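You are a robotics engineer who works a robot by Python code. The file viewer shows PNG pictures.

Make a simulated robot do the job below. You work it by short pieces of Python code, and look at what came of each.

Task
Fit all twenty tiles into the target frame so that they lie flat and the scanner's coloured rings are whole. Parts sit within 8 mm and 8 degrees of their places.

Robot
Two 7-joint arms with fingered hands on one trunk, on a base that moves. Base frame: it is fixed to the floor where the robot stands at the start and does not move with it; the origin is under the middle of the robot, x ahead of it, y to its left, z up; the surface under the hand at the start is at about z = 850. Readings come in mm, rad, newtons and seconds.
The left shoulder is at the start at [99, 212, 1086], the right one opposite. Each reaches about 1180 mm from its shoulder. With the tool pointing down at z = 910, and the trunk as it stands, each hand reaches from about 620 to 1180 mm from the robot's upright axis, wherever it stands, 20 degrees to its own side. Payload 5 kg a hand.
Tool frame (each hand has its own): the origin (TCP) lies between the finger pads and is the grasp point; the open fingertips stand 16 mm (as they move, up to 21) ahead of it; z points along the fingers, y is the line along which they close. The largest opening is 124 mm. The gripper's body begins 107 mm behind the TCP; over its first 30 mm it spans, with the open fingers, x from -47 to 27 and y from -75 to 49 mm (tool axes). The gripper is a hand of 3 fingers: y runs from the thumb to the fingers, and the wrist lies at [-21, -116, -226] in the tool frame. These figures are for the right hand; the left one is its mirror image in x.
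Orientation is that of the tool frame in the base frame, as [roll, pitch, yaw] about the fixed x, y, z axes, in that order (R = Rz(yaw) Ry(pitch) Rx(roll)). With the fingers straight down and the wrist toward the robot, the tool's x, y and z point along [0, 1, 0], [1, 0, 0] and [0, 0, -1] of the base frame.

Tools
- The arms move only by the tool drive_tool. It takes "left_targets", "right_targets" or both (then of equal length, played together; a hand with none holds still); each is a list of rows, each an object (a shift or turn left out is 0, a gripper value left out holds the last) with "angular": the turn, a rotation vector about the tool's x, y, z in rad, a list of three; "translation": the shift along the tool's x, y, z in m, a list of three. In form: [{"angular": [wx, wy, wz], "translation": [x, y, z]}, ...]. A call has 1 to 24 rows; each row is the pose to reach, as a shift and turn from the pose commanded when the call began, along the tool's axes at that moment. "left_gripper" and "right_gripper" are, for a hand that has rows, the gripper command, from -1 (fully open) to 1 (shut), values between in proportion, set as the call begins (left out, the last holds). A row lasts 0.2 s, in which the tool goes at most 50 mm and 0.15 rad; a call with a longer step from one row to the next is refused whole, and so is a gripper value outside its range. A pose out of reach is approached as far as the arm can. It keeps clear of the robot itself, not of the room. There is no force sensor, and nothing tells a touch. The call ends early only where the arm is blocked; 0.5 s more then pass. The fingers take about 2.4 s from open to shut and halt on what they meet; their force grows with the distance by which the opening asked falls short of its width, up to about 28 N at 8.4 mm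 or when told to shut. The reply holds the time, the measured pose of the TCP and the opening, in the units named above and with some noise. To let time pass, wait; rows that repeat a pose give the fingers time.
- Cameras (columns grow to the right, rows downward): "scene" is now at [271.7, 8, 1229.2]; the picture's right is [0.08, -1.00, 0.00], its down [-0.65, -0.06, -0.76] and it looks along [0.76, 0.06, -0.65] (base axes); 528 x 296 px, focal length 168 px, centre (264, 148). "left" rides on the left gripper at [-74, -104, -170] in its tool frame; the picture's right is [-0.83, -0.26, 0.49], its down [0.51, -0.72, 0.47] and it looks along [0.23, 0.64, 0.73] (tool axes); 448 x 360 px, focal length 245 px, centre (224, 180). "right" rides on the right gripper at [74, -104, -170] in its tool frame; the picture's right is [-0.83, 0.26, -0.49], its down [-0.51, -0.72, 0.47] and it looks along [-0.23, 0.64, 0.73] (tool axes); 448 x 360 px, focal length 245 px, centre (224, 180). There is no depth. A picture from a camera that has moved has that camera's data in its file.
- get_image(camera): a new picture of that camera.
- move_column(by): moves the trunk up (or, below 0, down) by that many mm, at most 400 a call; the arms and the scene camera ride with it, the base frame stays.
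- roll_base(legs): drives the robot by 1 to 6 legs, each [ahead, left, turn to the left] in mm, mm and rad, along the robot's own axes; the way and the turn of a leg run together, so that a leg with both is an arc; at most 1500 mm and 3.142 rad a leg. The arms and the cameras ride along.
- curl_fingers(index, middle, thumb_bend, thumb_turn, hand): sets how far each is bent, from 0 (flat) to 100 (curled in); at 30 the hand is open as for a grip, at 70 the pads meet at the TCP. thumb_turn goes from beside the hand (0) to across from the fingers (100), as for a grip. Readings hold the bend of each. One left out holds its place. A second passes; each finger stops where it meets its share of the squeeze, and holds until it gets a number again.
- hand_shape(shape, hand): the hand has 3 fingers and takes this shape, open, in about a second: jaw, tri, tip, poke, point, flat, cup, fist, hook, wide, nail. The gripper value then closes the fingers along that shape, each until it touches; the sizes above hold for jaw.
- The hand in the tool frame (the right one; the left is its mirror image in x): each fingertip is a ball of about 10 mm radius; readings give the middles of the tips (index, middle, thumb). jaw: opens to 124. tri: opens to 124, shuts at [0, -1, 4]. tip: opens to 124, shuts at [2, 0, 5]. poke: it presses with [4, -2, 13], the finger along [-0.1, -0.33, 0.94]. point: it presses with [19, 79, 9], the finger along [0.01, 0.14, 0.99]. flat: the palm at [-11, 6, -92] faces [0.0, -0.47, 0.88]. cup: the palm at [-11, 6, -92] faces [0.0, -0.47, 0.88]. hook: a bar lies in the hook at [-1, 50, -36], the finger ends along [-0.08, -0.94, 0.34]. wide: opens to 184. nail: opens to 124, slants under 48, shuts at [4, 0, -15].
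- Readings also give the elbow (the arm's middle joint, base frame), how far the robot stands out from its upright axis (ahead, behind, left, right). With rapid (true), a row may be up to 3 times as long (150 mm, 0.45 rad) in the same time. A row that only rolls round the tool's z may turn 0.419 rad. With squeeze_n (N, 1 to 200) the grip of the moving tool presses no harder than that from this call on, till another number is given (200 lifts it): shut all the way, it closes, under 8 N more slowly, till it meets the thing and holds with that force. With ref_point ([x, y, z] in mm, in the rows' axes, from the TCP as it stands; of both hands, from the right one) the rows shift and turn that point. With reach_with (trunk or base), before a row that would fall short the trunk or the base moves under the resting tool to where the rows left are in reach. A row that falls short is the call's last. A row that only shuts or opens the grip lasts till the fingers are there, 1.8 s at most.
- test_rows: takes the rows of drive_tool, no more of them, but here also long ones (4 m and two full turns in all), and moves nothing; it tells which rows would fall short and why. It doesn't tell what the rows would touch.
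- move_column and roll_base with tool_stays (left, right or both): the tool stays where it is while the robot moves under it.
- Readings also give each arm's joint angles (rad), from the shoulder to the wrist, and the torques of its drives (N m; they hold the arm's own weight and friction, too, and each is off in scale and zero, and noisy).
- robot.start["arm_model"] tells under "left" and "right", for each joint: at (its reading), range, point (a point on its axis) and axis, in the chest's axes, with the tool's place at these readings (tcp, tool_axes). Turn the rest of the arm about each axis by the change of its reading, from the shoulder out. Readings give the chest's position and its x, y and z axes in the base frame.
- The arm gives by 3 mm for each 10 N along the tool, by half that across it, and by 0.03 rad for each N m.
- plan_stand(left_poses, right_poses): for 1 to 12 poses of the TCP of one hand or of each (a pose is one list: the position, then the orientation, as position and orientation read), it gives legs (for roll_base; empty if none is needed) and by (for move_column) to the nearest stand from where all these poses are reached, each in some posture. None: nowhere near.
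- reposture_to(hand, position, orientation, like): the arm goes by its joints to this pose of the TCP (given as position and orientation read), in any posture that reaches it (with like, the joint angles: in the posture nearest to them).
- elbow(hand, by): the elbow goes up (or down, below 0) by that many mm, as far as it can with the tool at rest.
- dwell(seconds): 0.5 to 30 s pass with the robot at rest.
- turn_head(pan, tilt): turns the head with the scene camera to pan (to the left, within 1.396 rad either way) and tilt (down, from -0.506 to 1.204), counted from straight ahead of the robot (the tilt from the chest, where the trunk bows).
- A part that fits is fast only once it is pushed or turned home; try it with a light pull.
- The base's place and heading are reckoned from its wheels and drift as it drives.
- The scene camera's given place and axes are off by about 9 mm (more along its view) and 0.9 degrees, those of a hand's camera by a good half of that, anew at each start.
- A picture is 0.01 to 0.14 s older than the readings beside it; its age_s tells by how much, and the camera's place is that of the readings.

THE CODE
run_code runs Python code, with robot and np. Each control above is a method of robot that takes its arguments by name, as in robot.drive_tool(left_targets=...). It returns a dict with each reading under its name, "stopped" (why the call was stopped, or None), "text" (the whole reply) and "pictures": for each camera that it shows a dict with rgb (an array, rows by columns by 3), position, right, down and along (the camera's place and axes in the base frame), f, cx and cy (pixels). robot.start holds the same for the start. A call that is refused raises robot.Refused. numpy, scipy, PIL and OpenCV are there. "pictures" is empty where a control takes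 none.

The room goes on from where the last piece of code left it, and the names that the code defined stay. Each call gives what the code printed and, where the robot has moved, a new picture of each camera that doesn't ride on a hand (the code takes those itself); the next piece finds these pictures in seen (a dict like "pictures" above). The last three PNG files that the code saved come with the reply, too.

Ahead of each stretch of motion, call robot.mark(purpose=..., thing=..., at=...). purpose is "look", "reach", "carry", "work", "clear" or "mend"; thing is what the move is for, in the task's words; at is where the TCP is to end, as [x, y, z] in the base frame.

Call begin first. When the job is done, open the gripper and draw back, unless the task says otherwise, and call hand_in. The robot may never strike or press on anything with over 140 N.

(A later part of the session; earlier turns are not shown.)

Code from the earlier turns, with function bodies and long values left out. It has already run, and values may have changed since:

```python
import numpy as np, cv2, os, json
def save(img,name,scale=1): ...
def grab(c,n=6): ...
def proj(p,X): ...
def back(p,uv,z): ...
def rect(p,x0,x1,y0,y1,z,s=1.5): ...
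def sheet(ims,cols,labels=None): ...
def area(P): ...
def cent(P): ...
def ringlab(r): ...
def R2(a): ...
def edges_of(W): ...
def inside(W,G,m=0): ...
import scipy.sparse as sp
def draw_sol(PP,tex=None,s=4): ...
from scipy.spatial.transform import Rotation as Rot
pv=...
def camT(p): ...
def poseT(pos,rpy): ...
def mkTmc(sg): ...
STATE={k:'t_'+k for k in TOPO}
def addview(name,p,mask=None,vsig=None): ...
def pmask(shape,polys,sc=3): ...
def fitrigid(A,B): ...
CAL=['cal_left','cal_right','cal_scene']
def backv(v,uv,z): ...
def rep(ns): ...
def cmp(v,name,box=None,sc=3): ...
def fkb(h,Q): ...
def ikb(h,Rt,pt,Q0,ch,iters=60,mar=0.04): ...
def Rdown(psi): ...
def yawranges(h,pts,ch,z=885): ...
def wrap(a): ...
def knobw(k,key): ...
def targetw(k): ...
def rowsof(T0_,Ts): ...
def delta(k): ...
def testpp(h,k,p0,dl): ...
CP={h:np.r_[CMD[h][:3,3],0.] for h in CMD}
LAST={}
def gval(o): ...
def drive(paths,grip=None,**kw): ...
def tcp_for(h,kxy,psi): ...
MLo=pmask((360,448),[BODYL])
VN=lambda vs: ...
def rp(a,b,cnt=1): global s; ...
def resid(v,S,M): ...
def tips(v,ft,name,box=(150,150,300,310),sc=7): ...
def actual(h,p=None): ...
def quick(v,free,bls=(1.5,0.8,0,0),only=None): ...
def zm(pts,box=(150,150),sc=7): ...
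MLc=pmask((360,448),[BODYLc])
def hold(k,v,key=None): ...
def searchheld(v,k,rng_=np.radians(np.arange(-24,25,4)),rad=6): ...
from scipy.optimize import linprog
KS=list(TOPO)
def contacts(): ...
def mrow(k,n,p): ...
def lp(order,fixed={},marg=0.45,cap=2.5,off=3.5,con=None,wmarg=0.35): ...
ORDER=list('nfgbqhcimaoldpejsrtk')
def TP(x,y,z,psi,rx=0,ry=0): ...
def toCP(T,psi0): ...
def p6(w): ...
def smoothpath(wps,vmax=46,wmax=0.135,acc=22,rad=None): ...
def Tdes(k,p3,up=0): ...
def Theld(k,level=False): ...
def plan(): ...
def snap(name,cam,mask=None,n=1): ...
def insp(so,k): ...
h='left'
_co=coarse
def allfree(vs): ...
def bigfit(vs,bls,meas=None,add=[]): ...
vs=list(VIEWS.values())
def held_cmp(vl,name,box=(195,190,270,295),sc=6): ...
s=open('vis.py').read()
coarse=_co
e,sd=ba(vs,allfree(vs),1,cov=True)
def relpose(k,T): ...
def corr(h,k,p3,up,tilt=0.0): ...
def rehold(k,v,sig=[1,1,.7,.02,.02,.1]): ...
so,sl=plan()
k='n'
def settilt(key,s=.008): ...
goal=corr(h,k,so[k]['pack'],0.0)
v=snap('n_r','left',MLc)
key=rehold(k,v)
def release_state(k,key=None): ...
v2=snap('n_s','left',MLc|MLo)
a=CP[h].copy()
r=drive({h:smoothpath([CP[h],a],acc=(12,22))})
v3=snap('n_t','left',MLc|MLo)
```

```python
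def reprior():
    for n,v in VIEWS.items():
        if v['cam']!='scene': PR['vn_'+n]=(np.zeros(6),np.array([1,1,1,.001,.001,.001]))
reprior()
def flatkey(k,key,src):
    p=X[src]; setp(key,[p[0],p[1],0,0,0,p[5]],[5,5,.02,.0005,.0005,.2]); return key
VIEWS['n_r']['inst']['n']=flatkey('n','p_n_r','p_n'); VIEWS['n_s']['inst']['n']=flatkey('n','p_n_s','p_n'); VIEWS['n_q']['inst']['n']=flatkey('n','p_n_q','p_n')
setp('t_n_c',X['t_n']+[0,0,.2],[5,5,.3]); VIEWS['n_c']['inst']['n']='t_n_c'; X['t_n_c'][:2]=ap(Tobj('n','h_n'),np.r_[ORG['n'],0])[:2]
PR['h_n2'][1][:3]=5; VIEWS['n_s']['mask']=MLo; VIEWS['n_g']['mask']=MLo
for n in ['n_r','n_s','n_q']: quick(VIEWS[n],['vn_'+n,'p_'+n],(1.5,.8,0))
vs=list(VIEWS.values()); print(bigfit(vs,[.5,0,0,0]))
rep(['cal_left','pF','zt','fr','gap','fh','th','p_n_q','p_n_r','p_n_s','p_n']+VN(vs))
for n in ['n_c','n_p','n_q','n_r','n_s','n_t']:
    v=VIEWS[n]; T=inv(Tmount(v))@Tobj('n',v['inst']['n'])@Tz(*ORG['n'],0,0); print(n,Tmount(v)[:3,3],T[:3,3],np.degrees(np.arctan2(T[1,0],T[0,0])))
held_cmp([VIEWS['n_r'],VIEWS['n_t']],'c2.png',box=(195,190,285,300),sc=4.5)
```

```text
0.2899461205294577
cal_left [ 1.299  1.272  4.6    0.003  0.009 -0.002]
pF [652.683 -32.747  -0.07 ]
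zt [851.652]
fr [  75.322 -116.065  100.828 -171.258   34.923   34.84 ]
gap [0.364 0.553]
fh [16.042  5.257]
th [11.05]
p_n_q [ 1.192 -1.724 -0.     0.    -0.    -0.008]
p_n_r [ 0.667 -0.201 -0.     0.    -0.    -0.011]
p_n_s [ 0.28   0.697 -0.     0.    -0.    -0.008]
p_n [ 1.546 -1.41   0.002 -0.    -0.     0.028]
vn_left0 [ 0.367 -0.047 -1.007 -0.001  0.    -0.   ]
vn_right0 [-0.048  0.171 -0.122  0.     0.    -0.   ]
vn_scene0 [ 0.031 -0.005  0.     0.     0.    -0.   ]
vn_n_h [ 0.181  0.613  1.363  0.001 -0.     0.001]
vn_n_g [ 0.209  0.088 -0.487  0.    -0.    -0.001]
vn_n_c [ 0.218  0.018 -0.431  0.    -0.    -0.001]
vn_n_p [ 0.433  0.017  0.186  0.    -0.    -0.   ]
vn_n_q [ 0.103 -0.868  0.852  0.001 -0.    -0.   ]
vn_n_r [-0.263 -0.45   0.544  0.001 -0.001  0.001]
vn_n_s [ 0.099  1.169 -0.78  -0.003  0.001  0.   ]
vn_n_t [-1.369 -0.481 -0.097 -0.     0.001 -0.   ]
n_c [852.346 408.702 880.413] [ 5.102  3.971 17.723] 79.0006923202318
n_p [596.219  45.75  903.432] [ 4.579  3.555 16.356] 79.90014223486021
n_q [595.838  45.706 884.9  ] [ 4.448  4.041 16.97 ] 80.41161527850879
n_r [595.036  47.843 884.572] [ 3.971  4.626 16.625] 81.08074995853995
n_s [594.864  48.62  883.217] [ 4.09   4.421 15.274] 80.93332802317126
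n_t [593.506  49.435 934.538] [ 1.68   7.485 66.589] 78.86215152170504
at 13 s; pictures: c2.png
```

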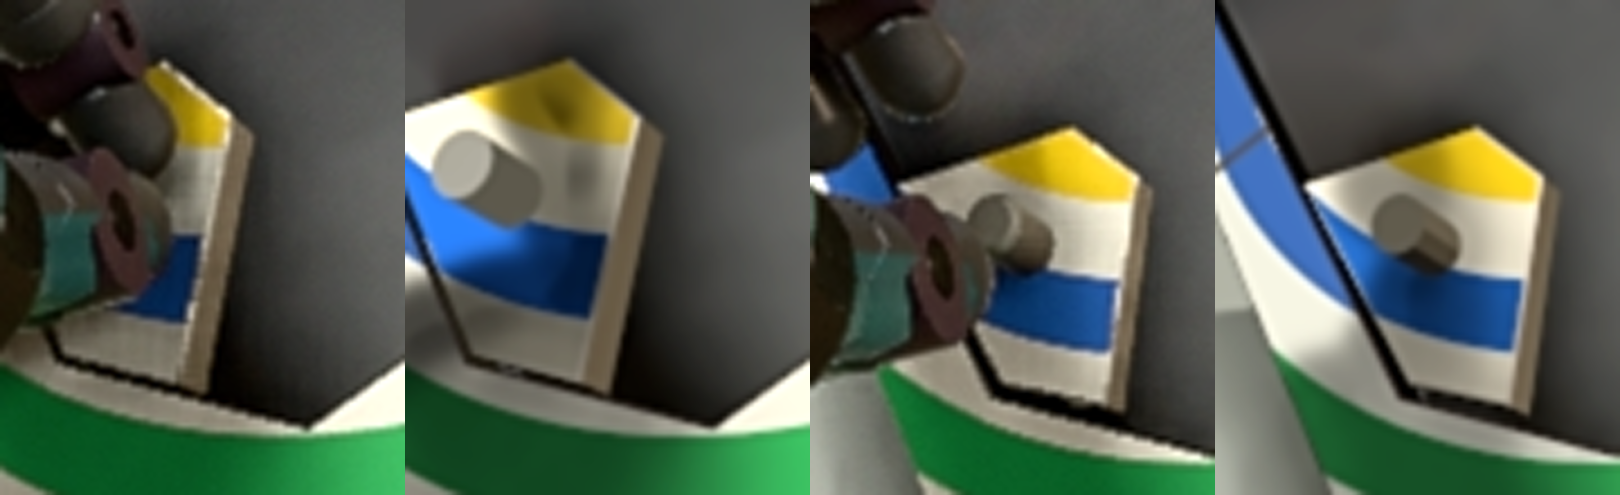

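```python
VIEWS['n_c']['inst'].pop('n'); VIEWS['n_p']['inst']['n']='h_n2'
for n in ['n_q','n_r','n_s']: VIEWS[n]['w']=0.3
for n in ['n_c','n_g']: VIEWS[n]['w']=0.5
VIEWS['n_c']['obs'].pop('n',None)
KOFF={'left':np.array([5.,2.5]),'right':np.array([-5.,2.5])}
def fclear(h,k,psi,placed):
    sg=1 if h=='left' else -1; c=targetw(k)[:2]; R=Rdown(psi)[:2,:2]; best=99
    for (x,y,r_) in [(-7.6,23,10),(-7.6,5,10),(16,23,10),(16,11,10),(0,-24,12),(0,-12,12)]:
        q=c+R@(np.array([sg*x,y])-KOFF[h])
        for j in placed: best=min(best,np.linalg.norm(q-targetw(j)[:2])-r_-7)
    return best
def options(h,k,dl=None,rng_=range(-150,121,15)):
    placed=ORDER[:ORDER.index(k)]; dl=delta(k) if dl is None else dl; a=knobw(k,STATE[k]); b=targetw(k); out=[]
    for p0 in rng_:
        q=np.radians(p0); c=CP[h]; ok=[]
        for ex in (np.radians(-12),np.radians(6)) if h=='left' else (np.radians(-6),np.radians(12)):
            d=dl+ex; Ts=[TP(*((c[:2]+a[:2])/2),945,(c[3]+q)/2),TP(a[0],a[1],930,q),TP(a[0],a[1],880,q),TP(a[0],a[1],935,q),TP(*((a+b)/2)[:2],940,q+d/2),TP(b[0],b[1],935,q+d),TP(b[0],b[1],884,q+d)]
            ok.append(robot.test_rows(**{h+'_targets':rowsof(TP(*c),Ts)})['text'].startswith('every'))
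        if any(ok): out.append(f"{p0}>{np.degrees(q+dl):.0f}{'' if all(ok) else '?'}({min(fclear(h,k,q+dl+e,placed) for e in ((-.2,0) if h=='left' else (0,.2))):.0f})")
    print(k,h,f'turn {np.degrees(dl):.0f}:',' '.join(out))
options('left','g',rng_=range(-30,31,15)); options('right','f',rng_=range(-45,1,15))
def reachpath(h,k,psi,z,zt=945):
    xy=tcp_for(h,knobw(k,STATE[k]),psi); c=CP[h]; w=[c]
    if c[2]<zt-12: w.append(np.r_[c[:2],zt,c[3]])
    w+=[np.r_[xy,max(zt,min(c[2],z+70)),psi],np.r_[xy,z,psi]]
    return smoothpath(w,acc=(20,10),rad=[(25,50)]*(len(w)-3)+[(70,30)])
pl=reachpath('left','g',0,930); prr=reachpath('right','f',np.radians(-25),930)
robot.mark(purpose='reach',thing='tile f',at=prr[-1][:3].tolist())
r=drive({'left':pl,'right':prr},{'left':gval(26),'right':gval(26)})
print(r['right_fingertips'])
MRo=MLo[:,::-1].copy(); MRc=MLc[:,::-1].copy()
MO={'left':MLo,'right':MRo}; MC={'left':MLc,'right':MRc}
def snap(name,cam,mask=None,free=True):
    p=grab(cam,1); v=addview(name,p,mask,[.8,.8,.8,.001,.001,.001])
    if cam!='scene' and free:
        d=ap(inv(v['Tm']),CP[cam][:3]); PR['vn_'+name]=(np.r_[d*.5,0,0,0],np.array([.7,.7,.55,.001,.001,.001])); X['vn_'+name][:3]=d*.5
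    return v
vf=snap('f_h','right',MRo); vg=snap('g_h','left',MLo); vsn=snap('s1','scene')
save(np.concatenate([vg['rgb'],vf['rgb']],1).astype(np.uint8),'v.png',2)
```

```text
g left turn 12: -30>-18(7) -15>-3(9) 0>12(11) 15>27(14) 30>42(11)
f right turn 34: -15>19?(51) 0>34(54)
left at [976.8 378.3 930. ] 0.0 err [-0.4  0.4  0.5] open 25.1 t 16.6
right at [1033.2 -366.5  930. ] -25.0 err [-0.4  1.5 -0.7] open 25.4 t 16.6
[[8.1, 22.2, 5.3], [-15.3, 23.1, 5.0], [0.0, -23.8, 2.5]]
at 17 s; pictures: scene, v.png
```

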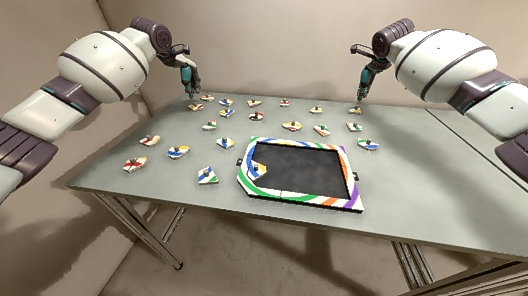

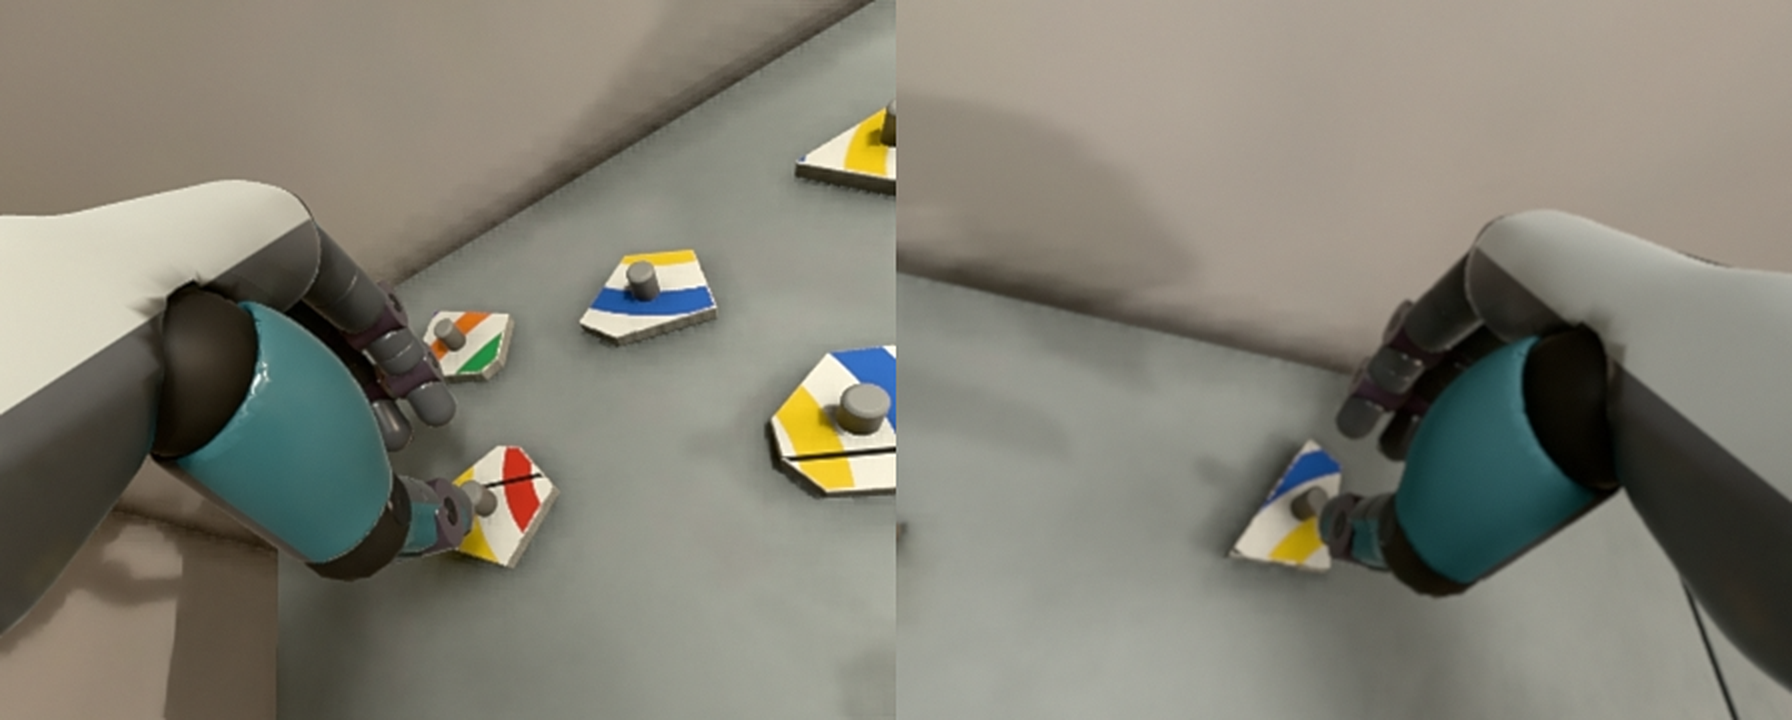

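```python
def r2(P): return [((x-896)*1.5,y*1.5) for x,y in P]
MRo=pmask((360,448),[r2([(1792,262),(1690,250),(1560,203),(1505,207),(1470,245),(1425,295),(1400,295),(1350,375),(1330,415),(1338,440),(1360,445),(1385,465),(1395,485),(1340,487),(1315,505),(1313,540),(1340,568),(1385,575),(1420,603),(1460,600),(1615,500),(1760,720),(1792,720)])]); MO['right']=MRo
vf['mask']=MRo
vsn['mask']=pmask((296,528),[[(0,0),(205,0),(205,100),(180,105),(140,80),(0,215)],[(345,0),(528,0),(528,200),(420,100),(375,80),(368,103),(350,103)]],1)
X['t_f'][:2]+=0; print(searchheld.__name__)
o=coarse(vf,['f'],10); print(o)
c0=knobw('f','t_f'); uv=pr(vf,ap(inv(Tcam(vf)),c0))+o['f'][0]; X['t_f'][:2]+=backv(vf,uv,c0[2])[:2]-c0[:2]
quick(vf,['t_f'],(2,1.2,.6)); quick(vg,['vn_g_h'],(1.5,.6)); measure(vsn,.6)
vs=list(VIEWS.values()); print(bigfit(vs,[.5,0,0],meas=[vf,vg,vsn]))
rep(CAL+['pF','zt','fr','gap','fh','th','p_n','t_f','vn_f_h','vn_g_h'])
tips(vf,LAST['right_fingertips'],'v.png',box=(150,150,300,310),sc=6)
print(ap(inv(Tmount(vf)),knobw('f','t_f')))
options('right','f',rng_=range(-35,6,10))
for ps in (-25,-15):
    xy=tcp_for('right',knobw('f','t_f'),np.radians(ps)); print(robot.test_rows(right_targets=rowsof(TP(*CP['right']),[TP(*xy,881,np.radians(ps))]))['text'])
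```

```text
searchheld
{'f': (array([0., 2.]), np.float64(39.72840118408203))}
0.21216006940833487
cal_left [ 1.078  2.118  3.655  0.003  0.009 -0.002]
cal_right [ 1.002 -2.368  0.933 -0.001 -0.011  0.005]
cal_scene [ 5.312 -0.678 -0.411  0.011  0.006 -0.011]
pF [651.375 -31.908  -0.07 ]
zt [852.4]
fr [  75.307 -115.931  100.738 -171.028   35.021   34.887]
gap [0.354 0.596]
fh [16.184  5.218]
th [11.043]
p_n [ 1.613 -1.382  0.004 -0.    -0.     0.026]
t_f [1033.234 -371.306    5.631]
vn_f_h [0.641 0.57  0.655 0.    0.    0.   ]
vn_g_h [-0.345  0.754  0.375  0.     0.     0.   ]
[-3.653 -0.313 66.921]
f right turn 33: -35>-2(51) -25>8(51) -15>18(51) -5>28(53) 5>38(55)
every row is in reach
right fingertips at the last pose, as now bent (base frame): [[1055.0, -365.0, 876.0], [1046.0, -387.0, 876.0], [1010.0, -353.0, 878.0]]
every row is in reach
right fingertips at the last pose, as now bent (base frame): [[1054.0, -361.0, 876.0], [1049.0, -384.0, 876.0], [1007.0, -357.0, 878.0]]
at 17 s; pictures: scene, v.png
```

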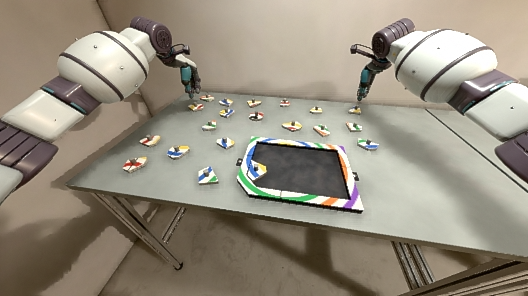

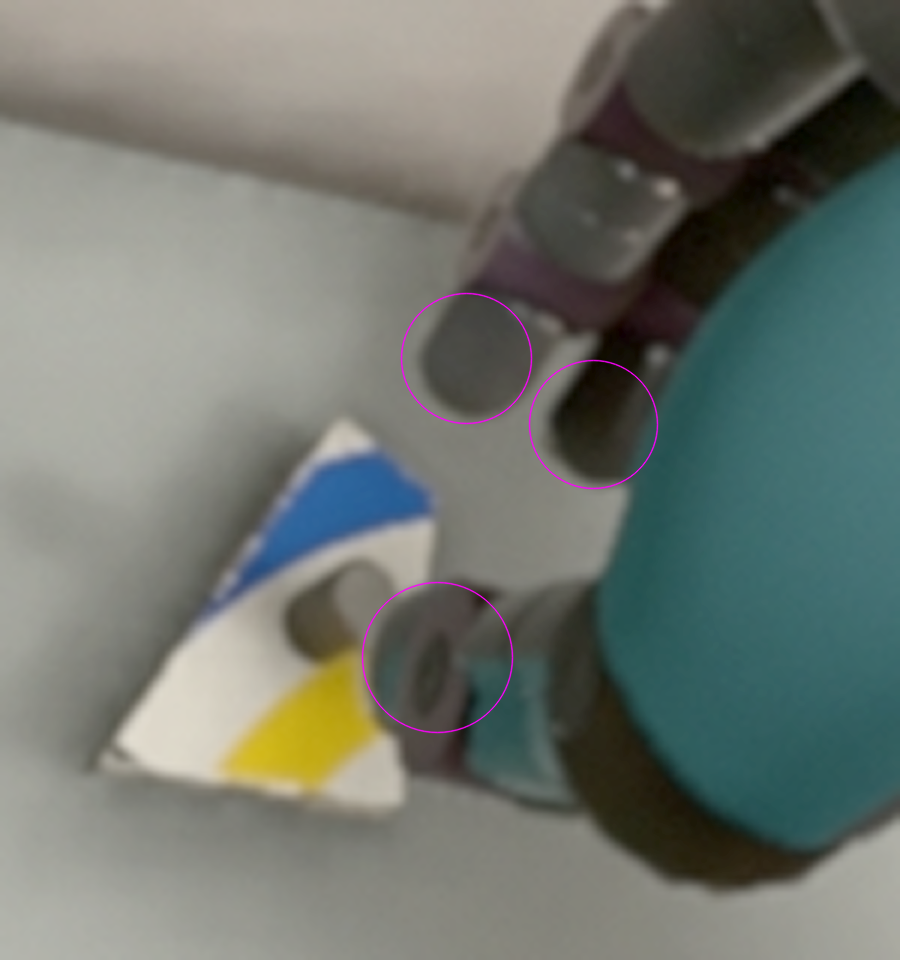

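```python
ZG=881.0
def grasp(h,k,psi=None,path=None):
    psi=CP[h][3] if psi is None else psi
    xy=tcp_for(h,knobw(k,STATE[k]),psi)
    robot.mark(purpose='reach',thing='tile '+k,at=[xy[0],xy[1],ZG])
    p=smoothpath([CP[h],[*xy,908,psi],[*xy,ZG,psi]],acc=(20,9),rad=[(20,12)]) if path is None else path
    drive({h:p},{h:gval(26)})
    v=snap(k+'_g',h,MO[h]); v['w']=.5; quick(v,['vn_'+k+'_g'],(1.5,.8,0))
    o=ap(inv(Tmount(v)),knobw(k,STATE[k])); print('knob in tool',o.round(1),'vn',X['vn_'+k+'_g'][:3])
    assert np.abs(o[:2]-KOFF[h]).max()<3.5
    r=drive({h:CP[h][None]},{h:1},squeeze_n=12); print(r[h+'_fingertips'])
    return snap(k+'_c',h,MC[h])
v=grasp('right','f')
tips(v,LAST['right_fingertips'],'v.png',box=(150,150,300,310),sc=7)
```

```text
right at [1030.9 -364.6  881. ] -25.0 err [ 1.8  0.6 -1.3] open 25.4 t 17.8
knob in tool [-5.2  2.  17.6] vn [-0.077  0.001  0.016]
right at [1030.9 -364.6  881. ] -25.0 err [ 1.8  0.5 -0.9] open 4.0 t 19.1
[[8.9, 6.2, 3.0], [-15.8, 12.3, 4.4], [1.2, -14.4, 3.2]]
at 19 s; pictures: scene, v.png
```

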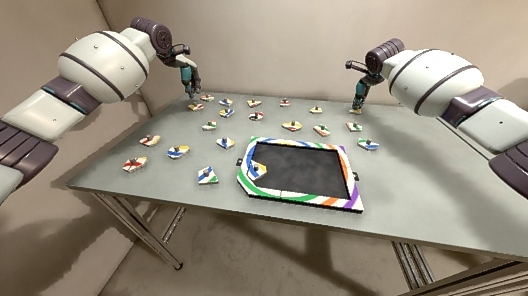

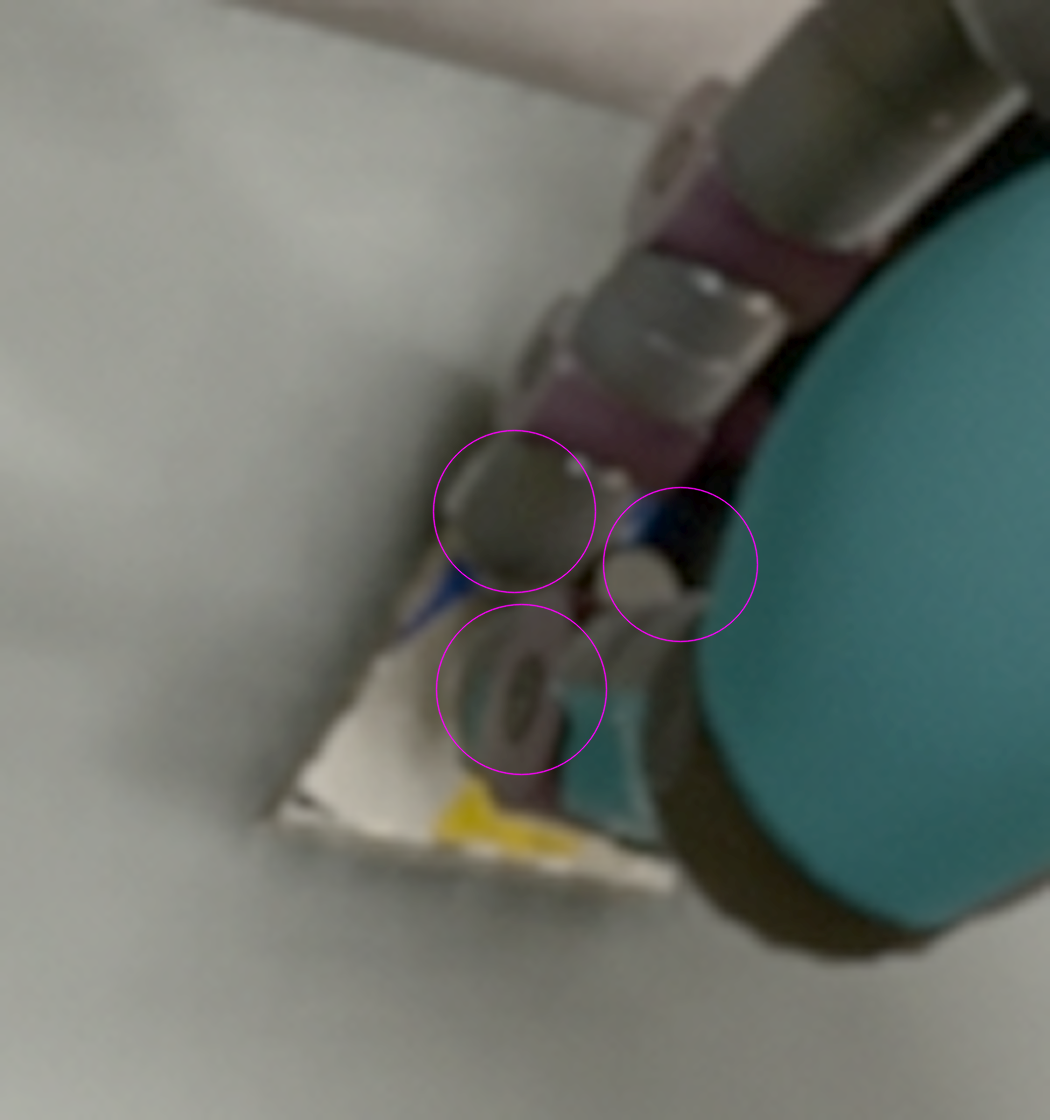

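```python
MRc=pmask((360,448),[r2([(1792,262),(1690,250),(1560,203),(1505,207),(1470,245),(1440,280)])+zm([(800,0),(690,70),(625,190),(620,260),(540,305),(495,400),(445,490),(450,550),(480,585),(450,650),(450,730),(495,800),(580,822),(660,850),(700,910),(800,970),(900,965)])+r2([(1615,500),(1760,720),(1792,720)])]); MC['right']=MRc
def fitclosed(h,k,v):
    n=v['name']; v['mask']=MC[h]; v['w']=.3; X['vn_'+n][:]=X['vn_'+k+'_g']
    vg_=VIEWS[k+'_g']; v['Tm']=vg_['Tm'].copy(); PR['vn_'+n]=(X['vn_'+k+'_g'].copy(),np.array([.3,.3,.2,.0007,.0007,.0007]))
    if len(scene(v))>1: quick(v,['vn_'+n],(.8,0),only=[j for j in STATE if j!=k])
    hold(k,v); key=STATE[k]; PR[key][1][2:5]=[.1,.004,.004]
    searchheld(v,k,np.radians(np.arange(-20,21,4))); quick(v,[key],(1.2,.8,.4,0,0),only=[k]); e,sd=ba([v],[key],1,cov=True)
    print('held',X[key][:3].round(2),np.degrees(X[key][3:]).round(1),'sd',sd[key][:2].round(2),np.degrees(sd[key][5]).round(2),'knob',ap(BASE[key]@T6(X[key]),np.zeros(3)).round(1))
def fithand(k,v,bls=(1.5,.8,0,0),tilt=.01):
    n=v['name']; quick(v,['vn_'+n],(2,1),only=[j for j in STATE if j!=k]); key=rehold(k,v,[1,1,.4,tilt,tilt,.05])
    pl=[s_ for j,s_ in STATE.items() if s_[0]=='p' and j in v['obs']]
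    sv={p_:PR[p_] for p_ in pl}
    for p_ in pl: PR[p_]=(X[p_].copy(),np.array([.5,.5,.02,.0005,.0005,.02]))
    quick(v,['vn_'+n,key]+pl,bls); e,sd=ba([v],[key],1,cov=True); PR.update(sv)
    print(n,'held',X[key][:3].round(2),np.degrees(X[key][3:]).round(1),'sd',sd[key][:2].round(2),np.degrees(sd[key][5]).round(2),'vn',X['vn_'+n][:3].round(1),'| rel',relpose(k,Tobj(k,key)).round(2))
def placedposes(): return {j:np.r_[X[s_][:2],X[s_][5]*30] for j,s_ in STATE.items() if s_[0]=='p'}
def lp2(order,cur,marg=0.15,cap=2.5,off=3.5,movepen=0.15):
    """placed tiles stand at cur for the next tile's entry and may be pushed later"""
    con=contacts(); N=len(KS); ix={k:i for i,k in enumerate(KS)}; pos={k:i for i,k in enumerate(order)}; nxt=[k for k in order if k not in cur][0]
    nv=12*N+2; A=[];B=[]
    def row(items,b):
        r=np.zeros(nv)
        for i,c in items: r[i:i+np.size(c)]+=c
        A.append(r);B.append(b)
    for a,b,n,p,g in con:
        ma,mb=mrow(a,n,p),(mrow(b,n,p) if b!='F' else None)
        it=[(3*ix[a],ma)]+([(3*ix[b],-mb)] if b!='F' else [])
        row(it+[(nv-1,-1)],g-marg)
        late=a if (b=='F' or pos[a]>pos[b]) else b
        if late in cur: continue
        ex=[(3*N+2*ix[late],n if late==a else -n),(5*N+ix[late],1)]
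        if late==nxt and b!='F':
            if late==a: row([it[0]]+ex,g+mb@cur[b])
            else: row([it[1]]+ex,g-ma@cur[a])
        else: row(it+ex,g)
    for k in KS:
        i=ix[k]
        if k not in cur: row([(6*N,1),(5*N+i,-1)],0)
        for sg in (1,-1):
            row([(3*i+2,sg),(6*N+1+i,-1)],0)
            for d in (0,1): row([(3*N+2*i+d,sg),(7*N+1+2*i+d,-1)],0)
            if k in cur:
                for d in range(3): row([(3*i+d,sg),(9*N+1+3*i+d,-1)],sg*cur[k][d])
    bd=[(-5,5),(-5,5),(-1.5,1.5)]*N+[(-off,off)]*(2*N)+[(None,cap)]*(N+1)+[(0,None)]*(6*N+1)
    c=np.zeros(nv); c[5*N:6*N]=-1; c[5*N+ix[nxt]]=-2; c[6*N]=-8; c[6*N+1:7*N+1]=.6; c[7*N+1:9*N+1]=.03; c[9*N+1:12*N+1]=movepen; c[-1]=100
    o=linprog(c,sp.csr_matrix(np.array(A)),B,bounds=bd,method='highs'); x=o.x
    return o.fun,{k:dict(pack=x[3*ix[k]:3*ix[k]+3],ins=x[3*N+2*ix[k]:3*N+2*ix[k]+2],cl=x[5*N+ix[k]]) for k in KS},x[-1]
def plan(show=True):
    cur=placedposes(); f_,so,sl=lp2(ORDER,cur); k=[j for j in ORDER if j not in cur][0]
    if show: print('plan',k,so[k]['pack'].round(2),so[k]['ins'].round(2),'|',' '.join(f"{j}{so[j]['cl']:.1f}" for j in ORDER if j not in cur))
    return so
def carry(h,k,dl=None,zt=938,via=[]):
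    global so
    so=plan(); dl=delta(k) if dl is None else dl
    goal=toCP(Tdes(k,insp(so,k),16.5)@inv(Theld(k,True)),CP[h][3]+dl); goal[4:]=0
    a=CP[h].copy(); a[2]=zt; b=goal.copy(); b[2]=zt; p=smoothpath([CP[h],a]+via+[b,goal],acc=(14,9),rad=[(28,45)]+[(80,80)]*len(via)+[(35,14)])
    t=robot.test_rows(**{h+'_targets':rowsof(TP(*CP[h]),[TP(*q) for q in p[np.unique(np.linspace(0,len(p)-1,20).round().astype(int))]])})['text']; assert t.startswith('every'),t
    robot.mark(purpose='carry',thing='tile '+k,at=goal[:3].tolist())
    drive({h:p}); v=snap(k+'_p',h,MC[h]); fithand(k,v); return v
fitclosed('right','f',v); vc=v
v=carry('right','f')
held_cmp([vc,v],'c2.png',box=(175,200,260,290),sc=4.5); save(v['rgb'].astype(np.uint8),'v.png',2)
```

```text
held [ 8.03 -5.66  0.  ] [-0.   0.  12.9] sd [1.12 2.02] 3.72 knob [-12.6  11.1  17.6]
plan f [ 0.45  0.45 -0.  ] [-2.35 -2.35] | f2.5 g2.4 b2.2 q2.5 h1.7 c1.5 i2.5 m2.5 a1.5 o2.5 l2.5 d1.8 p2.5 e1.5 j2.4 s1.5 r1.9 t2.2 k1.5
right at [685.6  59.6 902.8] -4.4 err [ 2.1  1.4 -1.6] open 0.0 t 23.2
f_p held [ 7.16 -4.64 -0.1 ] [ 0.1  0.  10.7] sd [0.61 0.66] 1.35 vn [ 2.2  1.3 -1.1] | rel [-2.03  1.11 16.93 -0.16 -0.08 -2.64]
at 23 s; pictures: scene, c2.png, v.png
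```

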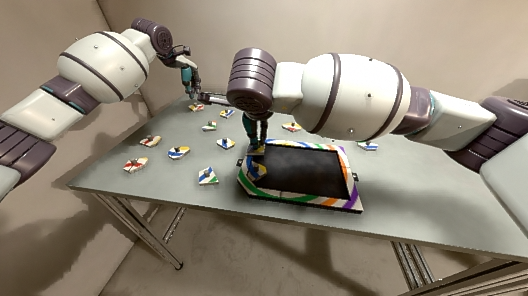

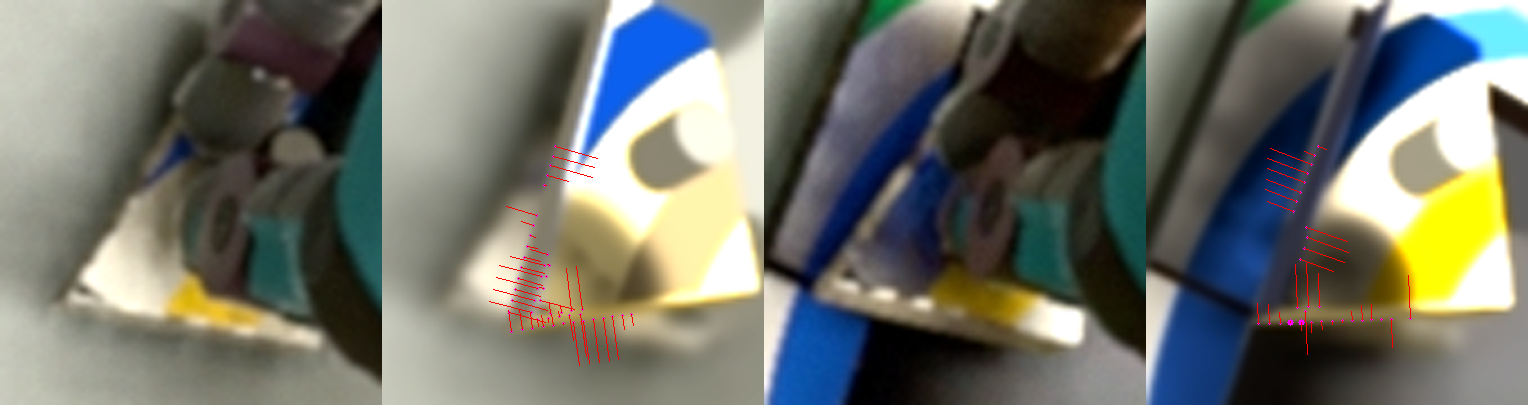

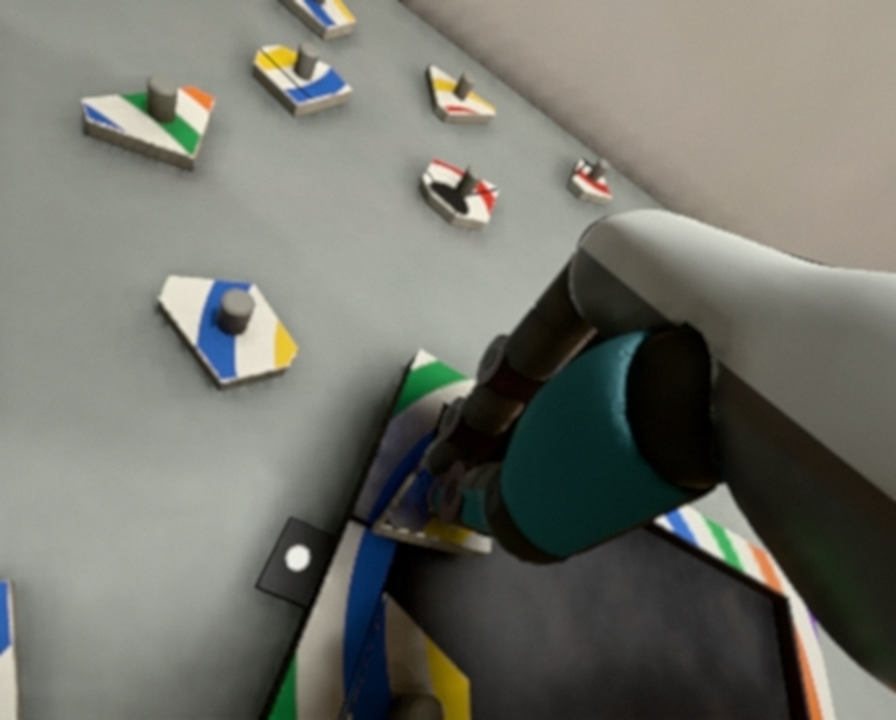

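```python
def heldscore(v,k):
    o=v['obs'].get(k)
    if o is None: return 0
    return float(np.sum(1/o['sig']*np.exp(-(o['d']/0.6)**2)))
def searchheld(v,k,angs=(-16,-8,0,8,16),shifts=((0,0),)):
    key=v['inst'][k]; x0=X[key].copy(); res=[]; sv=PR[key]
    PR[key]=(x0.copy(),np.array([1.2,1.2,.1,.004,.004,.3]))
    for a in angs:
        for sh in shifts:
            X[key][:]=x0; X[key][5]+=np.radians(a); X[key][:2]+=sh
            quick(v,[key],(2,1.5,1,.5),only=[k]); measure(v,0,[k]); res.append((heldscore(v,k),X[key].copy()))
    res.sort(key=lambda x:-x[0]); X[key][:]=res[0][1]; PR[key]=sv
    print('search',[(round(a),round(np.degrees(b[5]),1)) for a,b in res])
# calibrate the right camera with the new picture first
vp=VIEWS['f_p']; vc=VIEWS['f_c']; vp['inst'].pop('f'); vc['inst'].pop('f'); vc['obs']={}
mp=vp['mask'].copy(); vp['mask']=mp|pmask((360,448),[[(365*1.5,535*1.5),(440*1.5,400*1.5),(520*1.5,450*1.5),(500*1.5,565*1.5)]])
vs=[v for v in VIEWS.values() if v is not vc]; print(bigfit(vs,[1,.5,0,0],meas=[vp,VIEWS['f_g'],VIEWS['f_h']]))
rep(CAL+['pF','zt','fr','gap','fh','th','p_n','vn_f_h','vn_f_g','vn_f_p'])
vp['mask']=mp
STATE['f']='t_f'; vc['inst']['f']='t_f'; fitclosed.__defaults__=None
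def fitclosed(h,k,v):
    n=v['name']; v['mask']=MC[h]; v['w']=.3; X['vn_'+n][:]=X['vn_'+k+'_g']
    vg_=VIEWS[k+'_g']; v['Tm']=vg_['Tm'].copy(); PR['vn_'+n]=(X['vn_'+k+'_g'].copy(),np.array([.3,.3,.2,.0007,.0007,.0007]))
    if len(scene(v))>1: quick(v,['vn_'+n],(.8,0),only=[j for j in STATE if j!=k])
    hold(k,v); key=STATE[k]; PR[key][1][:5]=[2,2,.1,.004,.004]
    searchheld(v,k); quick(v,[key],(.4,0,0),only=[k]); e,sd=ba([v],[key],1,cov=True); o=ap(BASE[key]@T6(X[key]),np.zeros(3))
    print('held',X[key][:3].round(2),np.degrees(X[key][3:]).round(1),'sd',sd[key][:2].round(2),np.degrees(sd[key][5]).round(2),'knob',o.round(1))
    assert np.abs(o[:2]-KOFF[h]).max()<4.5 and sd[key][5]<.025
fitclosed('right','f',vc)
vp['inst']['f']=STATE['f']; fithand('f',vp,(2,1.5,1,.5,0,0),tilt=.03)
held_cmp([vc,vp],'c2.png',box=(175,200,260,290),sc=4.5); print(LAST['right_fingertips'],LAST['right_bend'])
```

```text
0.2270277586952792
cal_left [ 1.006  1.899  4.146  0.003  0.008 -0.002]
cal_right [-0.146 -4.15   0.973 -0.001 -0.009  0.004]
cal_scene [ 5.698 -0.889  0.276  0.012  0.005 -0.012]
pF [651.89  -31.899  -0.069]
zt [852.203]
fr [  75.281 -115.84   100.778 -170.887   35.106   34.965]
gap [0.35  0.599]
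fh [16.285  5.442]
th [11.051]
p_n [ 1.527 -1.43   0.01  -0.    -0.     0.026]
vn_f_h [ 0.501  0.392  0.728  0.    -0.     0.   ]
vn_f_g [-0.192 -0.168  0.051  0.    -0.    -0.   ]
vn_f_p [ 0.852  0.844 -0.572  0.    -0.001  0.001]
search [(81, np.float64(2.7)), (77, np.float64(1.1)), (37, np.float64(-1.8)), (23, np.float64(-14.1)), (14, np.float64(11.7))]
held [-0.82 -1.3  -0.  ] [ 0. -0.  1.] sd [0.23 0.42] 0.71 knob [-5.3  4.8 17.8]
f_p held [-0.35 -1.71  0.04] [ 0.8 -2.9 -0.3] sd [0.26 0.24] 0.44 vn [ 0.8  0.8 -0.6] | rel [ -8.24   5.43  16.28   0.3   -3.08 -13.55]
[[7.5, 0.1, 4.7], [-15.7, 10.7, 5.4], [-0.8, -12.6, 4.2]] [72.0, 68.0, 69.0, 100.0]
at 23 s; pictures: c2.png
```

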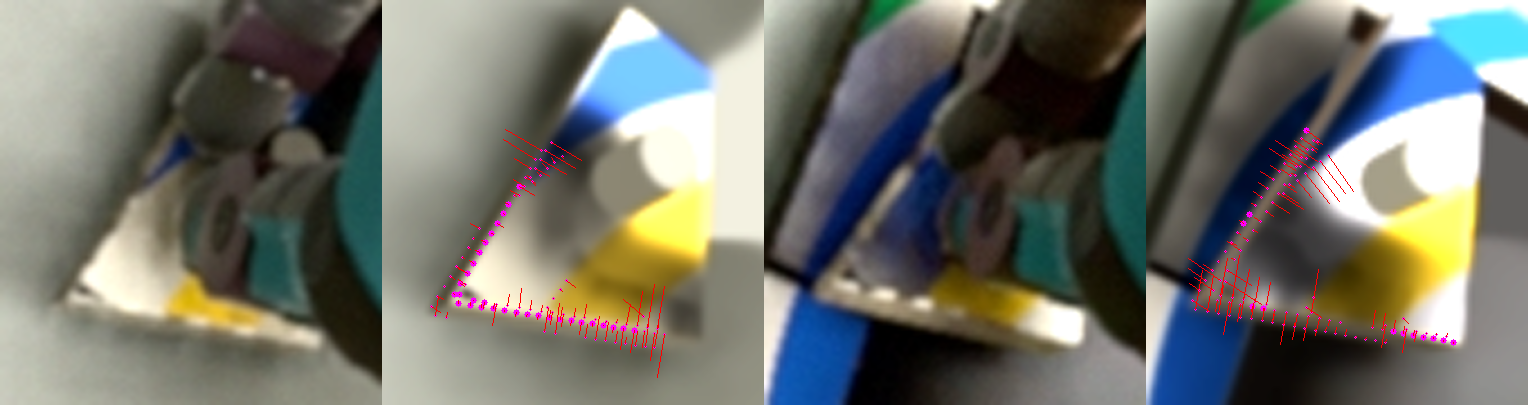

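```python
key=STATE['f']; x0=X['h_f'].copy(); res=[]
Rw=Tobj('f',key)[:3,:3]
PR[key]=(x0.copy(),np.array([3,3,1.5,.15,.15,.15]))
for rx in (-.15,0,.15):
    for ry in (-.15,0,.15):
        X[key][:]=x0; X[key][3:5]=[rx,ry]; X[key][:2]+=[-ry*13,rx*13]
        quick(vp,[key],(2,1.5,1,.5,0),only=['f']); measure(vp,0,['f']); res.append((heldscore(vp,'f'),X[key].copy()))
res.sort(key=lambda x:-x[0])
for a,b in res[:5]: print(round(a),b[:3],np.degrees(b[3:]))
X[key][:]=res[0][1]; quick(vp,[key],(0,0)); print(relpose('f',Tobj('f',key)),ba([vp],[key],1,cov=True)[1])
held_cmp([vp],'c2.png',box=(175,200,260,290),sc=8)
p=grab('scene',2); a=p['rgb'][125:195,225:295]; save(np.clip(a*1.5,0,255).astype(np.uint8),'v.png',12)
p=grab('right',2); print(np.abs(p['rgb']-vp['rgb'])[200:290,175:260].mean())
```

```text
96 [-2.258  1.846 -0.054] [14.581 -7.     0.991]
62 [ 0.11  -2.531  0.063] [ 1.56  -7.698  0.322]
59 [ 0.007 -2.593  0.019] [ 0.293 -8.031  0.344]
53 [ 0.969 -4.972  0.122] [ -6.813 -10.981  -1.417]
52 [ 0.816 -4.915  0.096] [ -6.815 -10.441  -1.231]
[ -9.132   8.446  16.176  10.454  -9.428 -12.905] {'h_f_f_p': array([0.61 , 0.497, 1.443, 0.032, 0.02 , 0.007])}
1.4678214
at 23 s; pictures: c2.png, v.png
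```

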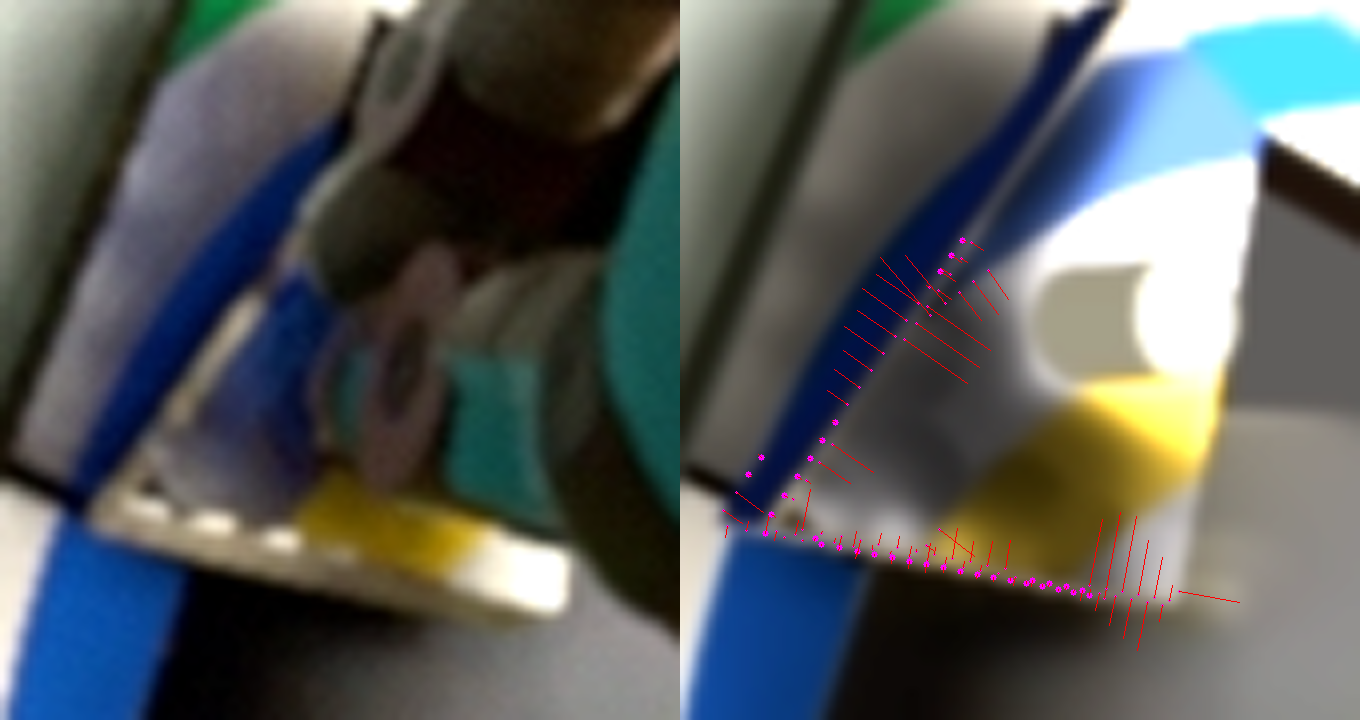

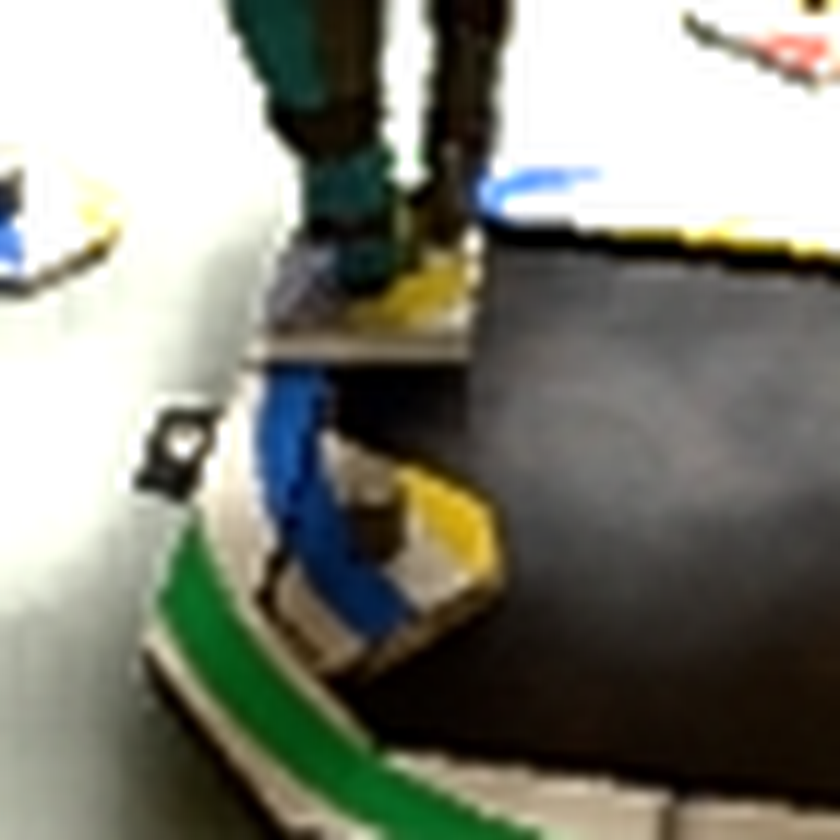

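```python
s=open('vis.py').read()
rp("    if key[0]=='h': return inv(v['Tmc']","    if key[0]=='h' and v['cam']==BASE[key+'_v']['cam']: return inv(v['Tmc']")
rp("    if key[0]=='h': return ['cal_'+v['cam'],key]","    if key[0]=='h': return ['cal_'+v['cam'],key]+([] if v['cam']==BASE[key+'_v']['cam'] else ['vn_'+v['name'],'vn_'+BASE[key+'_v']['name']])")
open('vis.py','w').write(s); exec(s,globals()); coarse=_co
def ptobs(v,k,pts,sig=.7):
    s_=np.array([[0,TOPO[k].index(n),0,h_] for n,h_,_ in pts]*2,float); uv=np.array([q for _,_,q in pts]*2,float); nr=np.repeat(np.eye(2),len(pts),0)
    v['obs']={k:dict(s=s_,n=nr,c=(uv*nr).sum(1),sig=np.full(len(s_),sig),uv=uv)}
vsn=addview('f_ps',p if p['cam']=='scene' else grab('scene',2)); vsn['inst']['f']=key
m=np.ones((296,528),bool); m[146:215,228:370]=False; m|=pmask((296,528),[[(250,125),(264,125),(264,145),(258,147),(256,150),(252,150),(250,144)]],1); m[:152,266:]=True; vsn['mask']=m
quick(vsn,['vn_f_ps'],(.5,0),only=['F','n'])
ptobs(vp,'f',[('B13',0,(190.3,260.4)),('B13',1,(184.4,265)),('V1',0,(246.3,270))])
ptobs(vsn,'f',[('V1',0,(225+468/12,125+335/12)),('V1',1,(225+468/12,125+362/12)),('B13',1,(225+250/12,125+362/12))],.5)
X[key][:]=x0; ba([vp,vsn],[key],5); print(X[key][:3],np.degrees(X[key][3:]),vp['obs']['f']['r'],vsn['obs']['f']['r'])
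for bl in (.5,0,0,0,0):
    measure(vp,bl); measure(vsn,bl); ba([vp,vsn],[key],2)
print(X[key][:3],np.degrees(X[key][3:]),relpose('f',Tobj('f',key)),ba([vp,vsn],[key],1,cov=True)[1])
held_cmp([vp],'c2.png',box=(175,200,260,290),sc=6); held_cmp([vsn],'c1.png',box=(235,135,280,185),sc=12)
```

```text
[ 0.794 -0.767 -0.175] [-0.903  4.542 -2.441] [-0.147  0.222 -0.837  0.442 -0.15   4.625] [ 0.054 -0.044  1.331 -1.049 -0.504 -0.419]
[ 0.217 -1.478 -0.211] [-4.333  2.644 -2.907] [ -7.633   5.535  16.031  -4.122   3.05  -16.169] {'h_f_f_p': array([0.395, 0.318, 1.037, 0.021, 0.03 , 0.009])}
at 23 s; pictures: c2.png, c1.png
```

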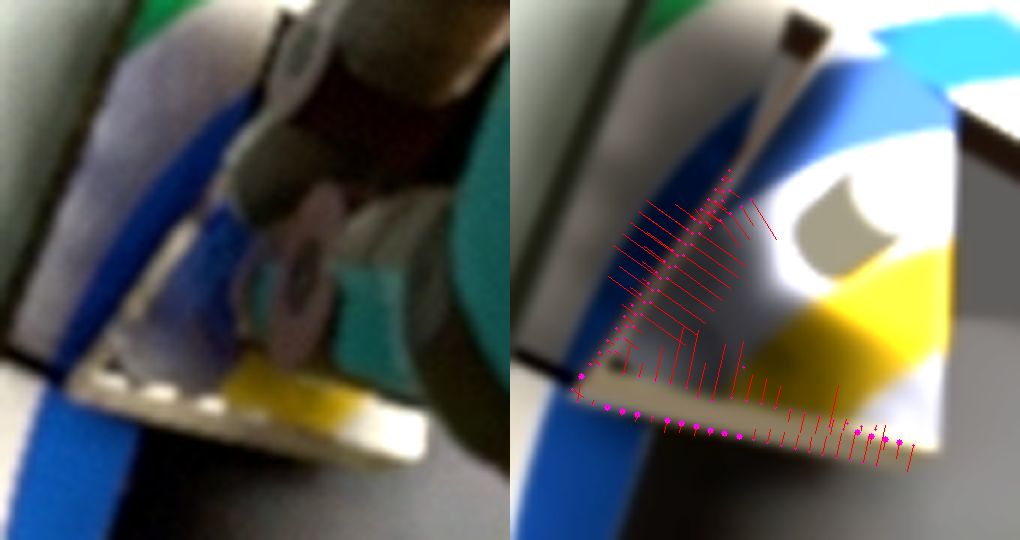

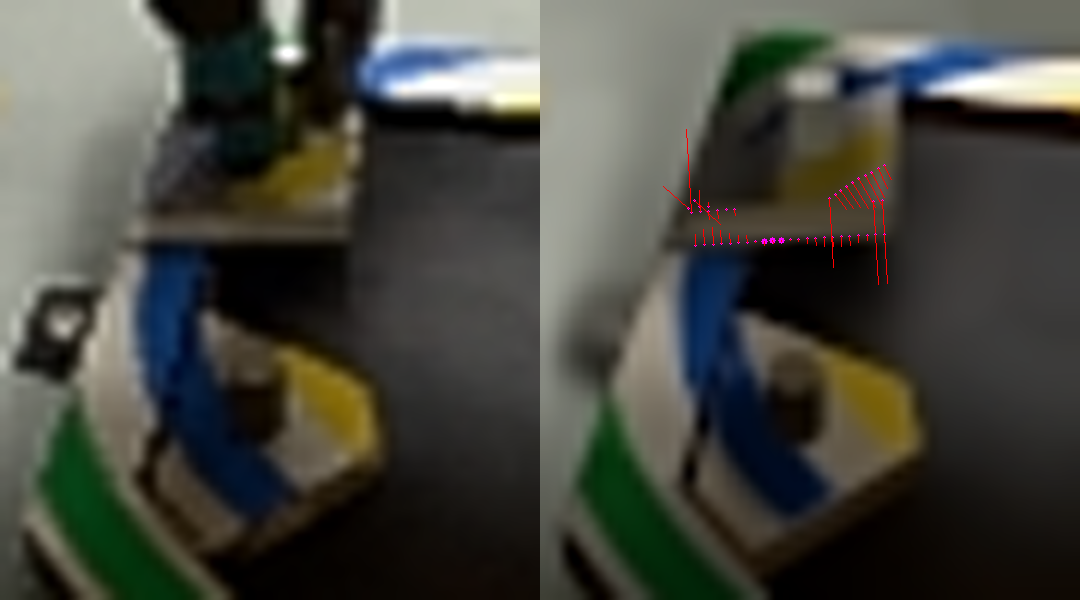

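```python
h,k='right','f'
g1=corr(h,k,np.array([-4.,-4,0]),16.5,tilt=.7); g2=corr(h,k,np.array([-4.,-4,0]),0.3,tilt=.7); print(g1,g2)
robot.mark(purpose='carry',thing='tile f',at=g2[:3].tolist())
p=np.r_[smoothpath([CP[h],g1],acc=(40,40)),smoothpath([g1,g2],acc=(8,5))]; print(len(p))
r=drive({h:p}); print(r['right_fingertips'])
v=snap('f_q',h,MC[h]); quick(v,['vn_f_q'],(2,1),only=[j for j in STATE if j!=k])
old=STATE[k]; key=rehold(k,v,[2,2,1,.06,.06,.1]); PR[key]=(X[key].copy(),PR[key][1])
quick(v,['vn_f_q',key],(1,.5,0,0,0)); print(X[key][:3],np.degrees(X[key][3:]),X['vn_f_q'],relpose(k,Tobj(k,key)))
held_cmp([v],'c2.png',box=(165,195,265,300),sc=6)
```

```text
[686.703  47.275 903.185   0.205   0.053  -0.034] [686.703  47.275 886.985   0.205   0.053  -0.034]
8
right at [686.7  47.3 887. ] 11.7 err [ 1.5  2.9 -0.3] open 0.0 t 25.2
[[7.5, 0.1, 4.7], [-15.1, 10.9, 5.5], [0.0, -12.8, 3.5]]
[-0.198 -1.865 -0.253] [ 3.161  1.988 -2.945] [ 0.741  0.476 -0.479  0.001  0.002 -0.002] [-4.399 -4.329  1.566  6.204  0.186  0.453]
at 25 s; pictures: scene, c2.png
```

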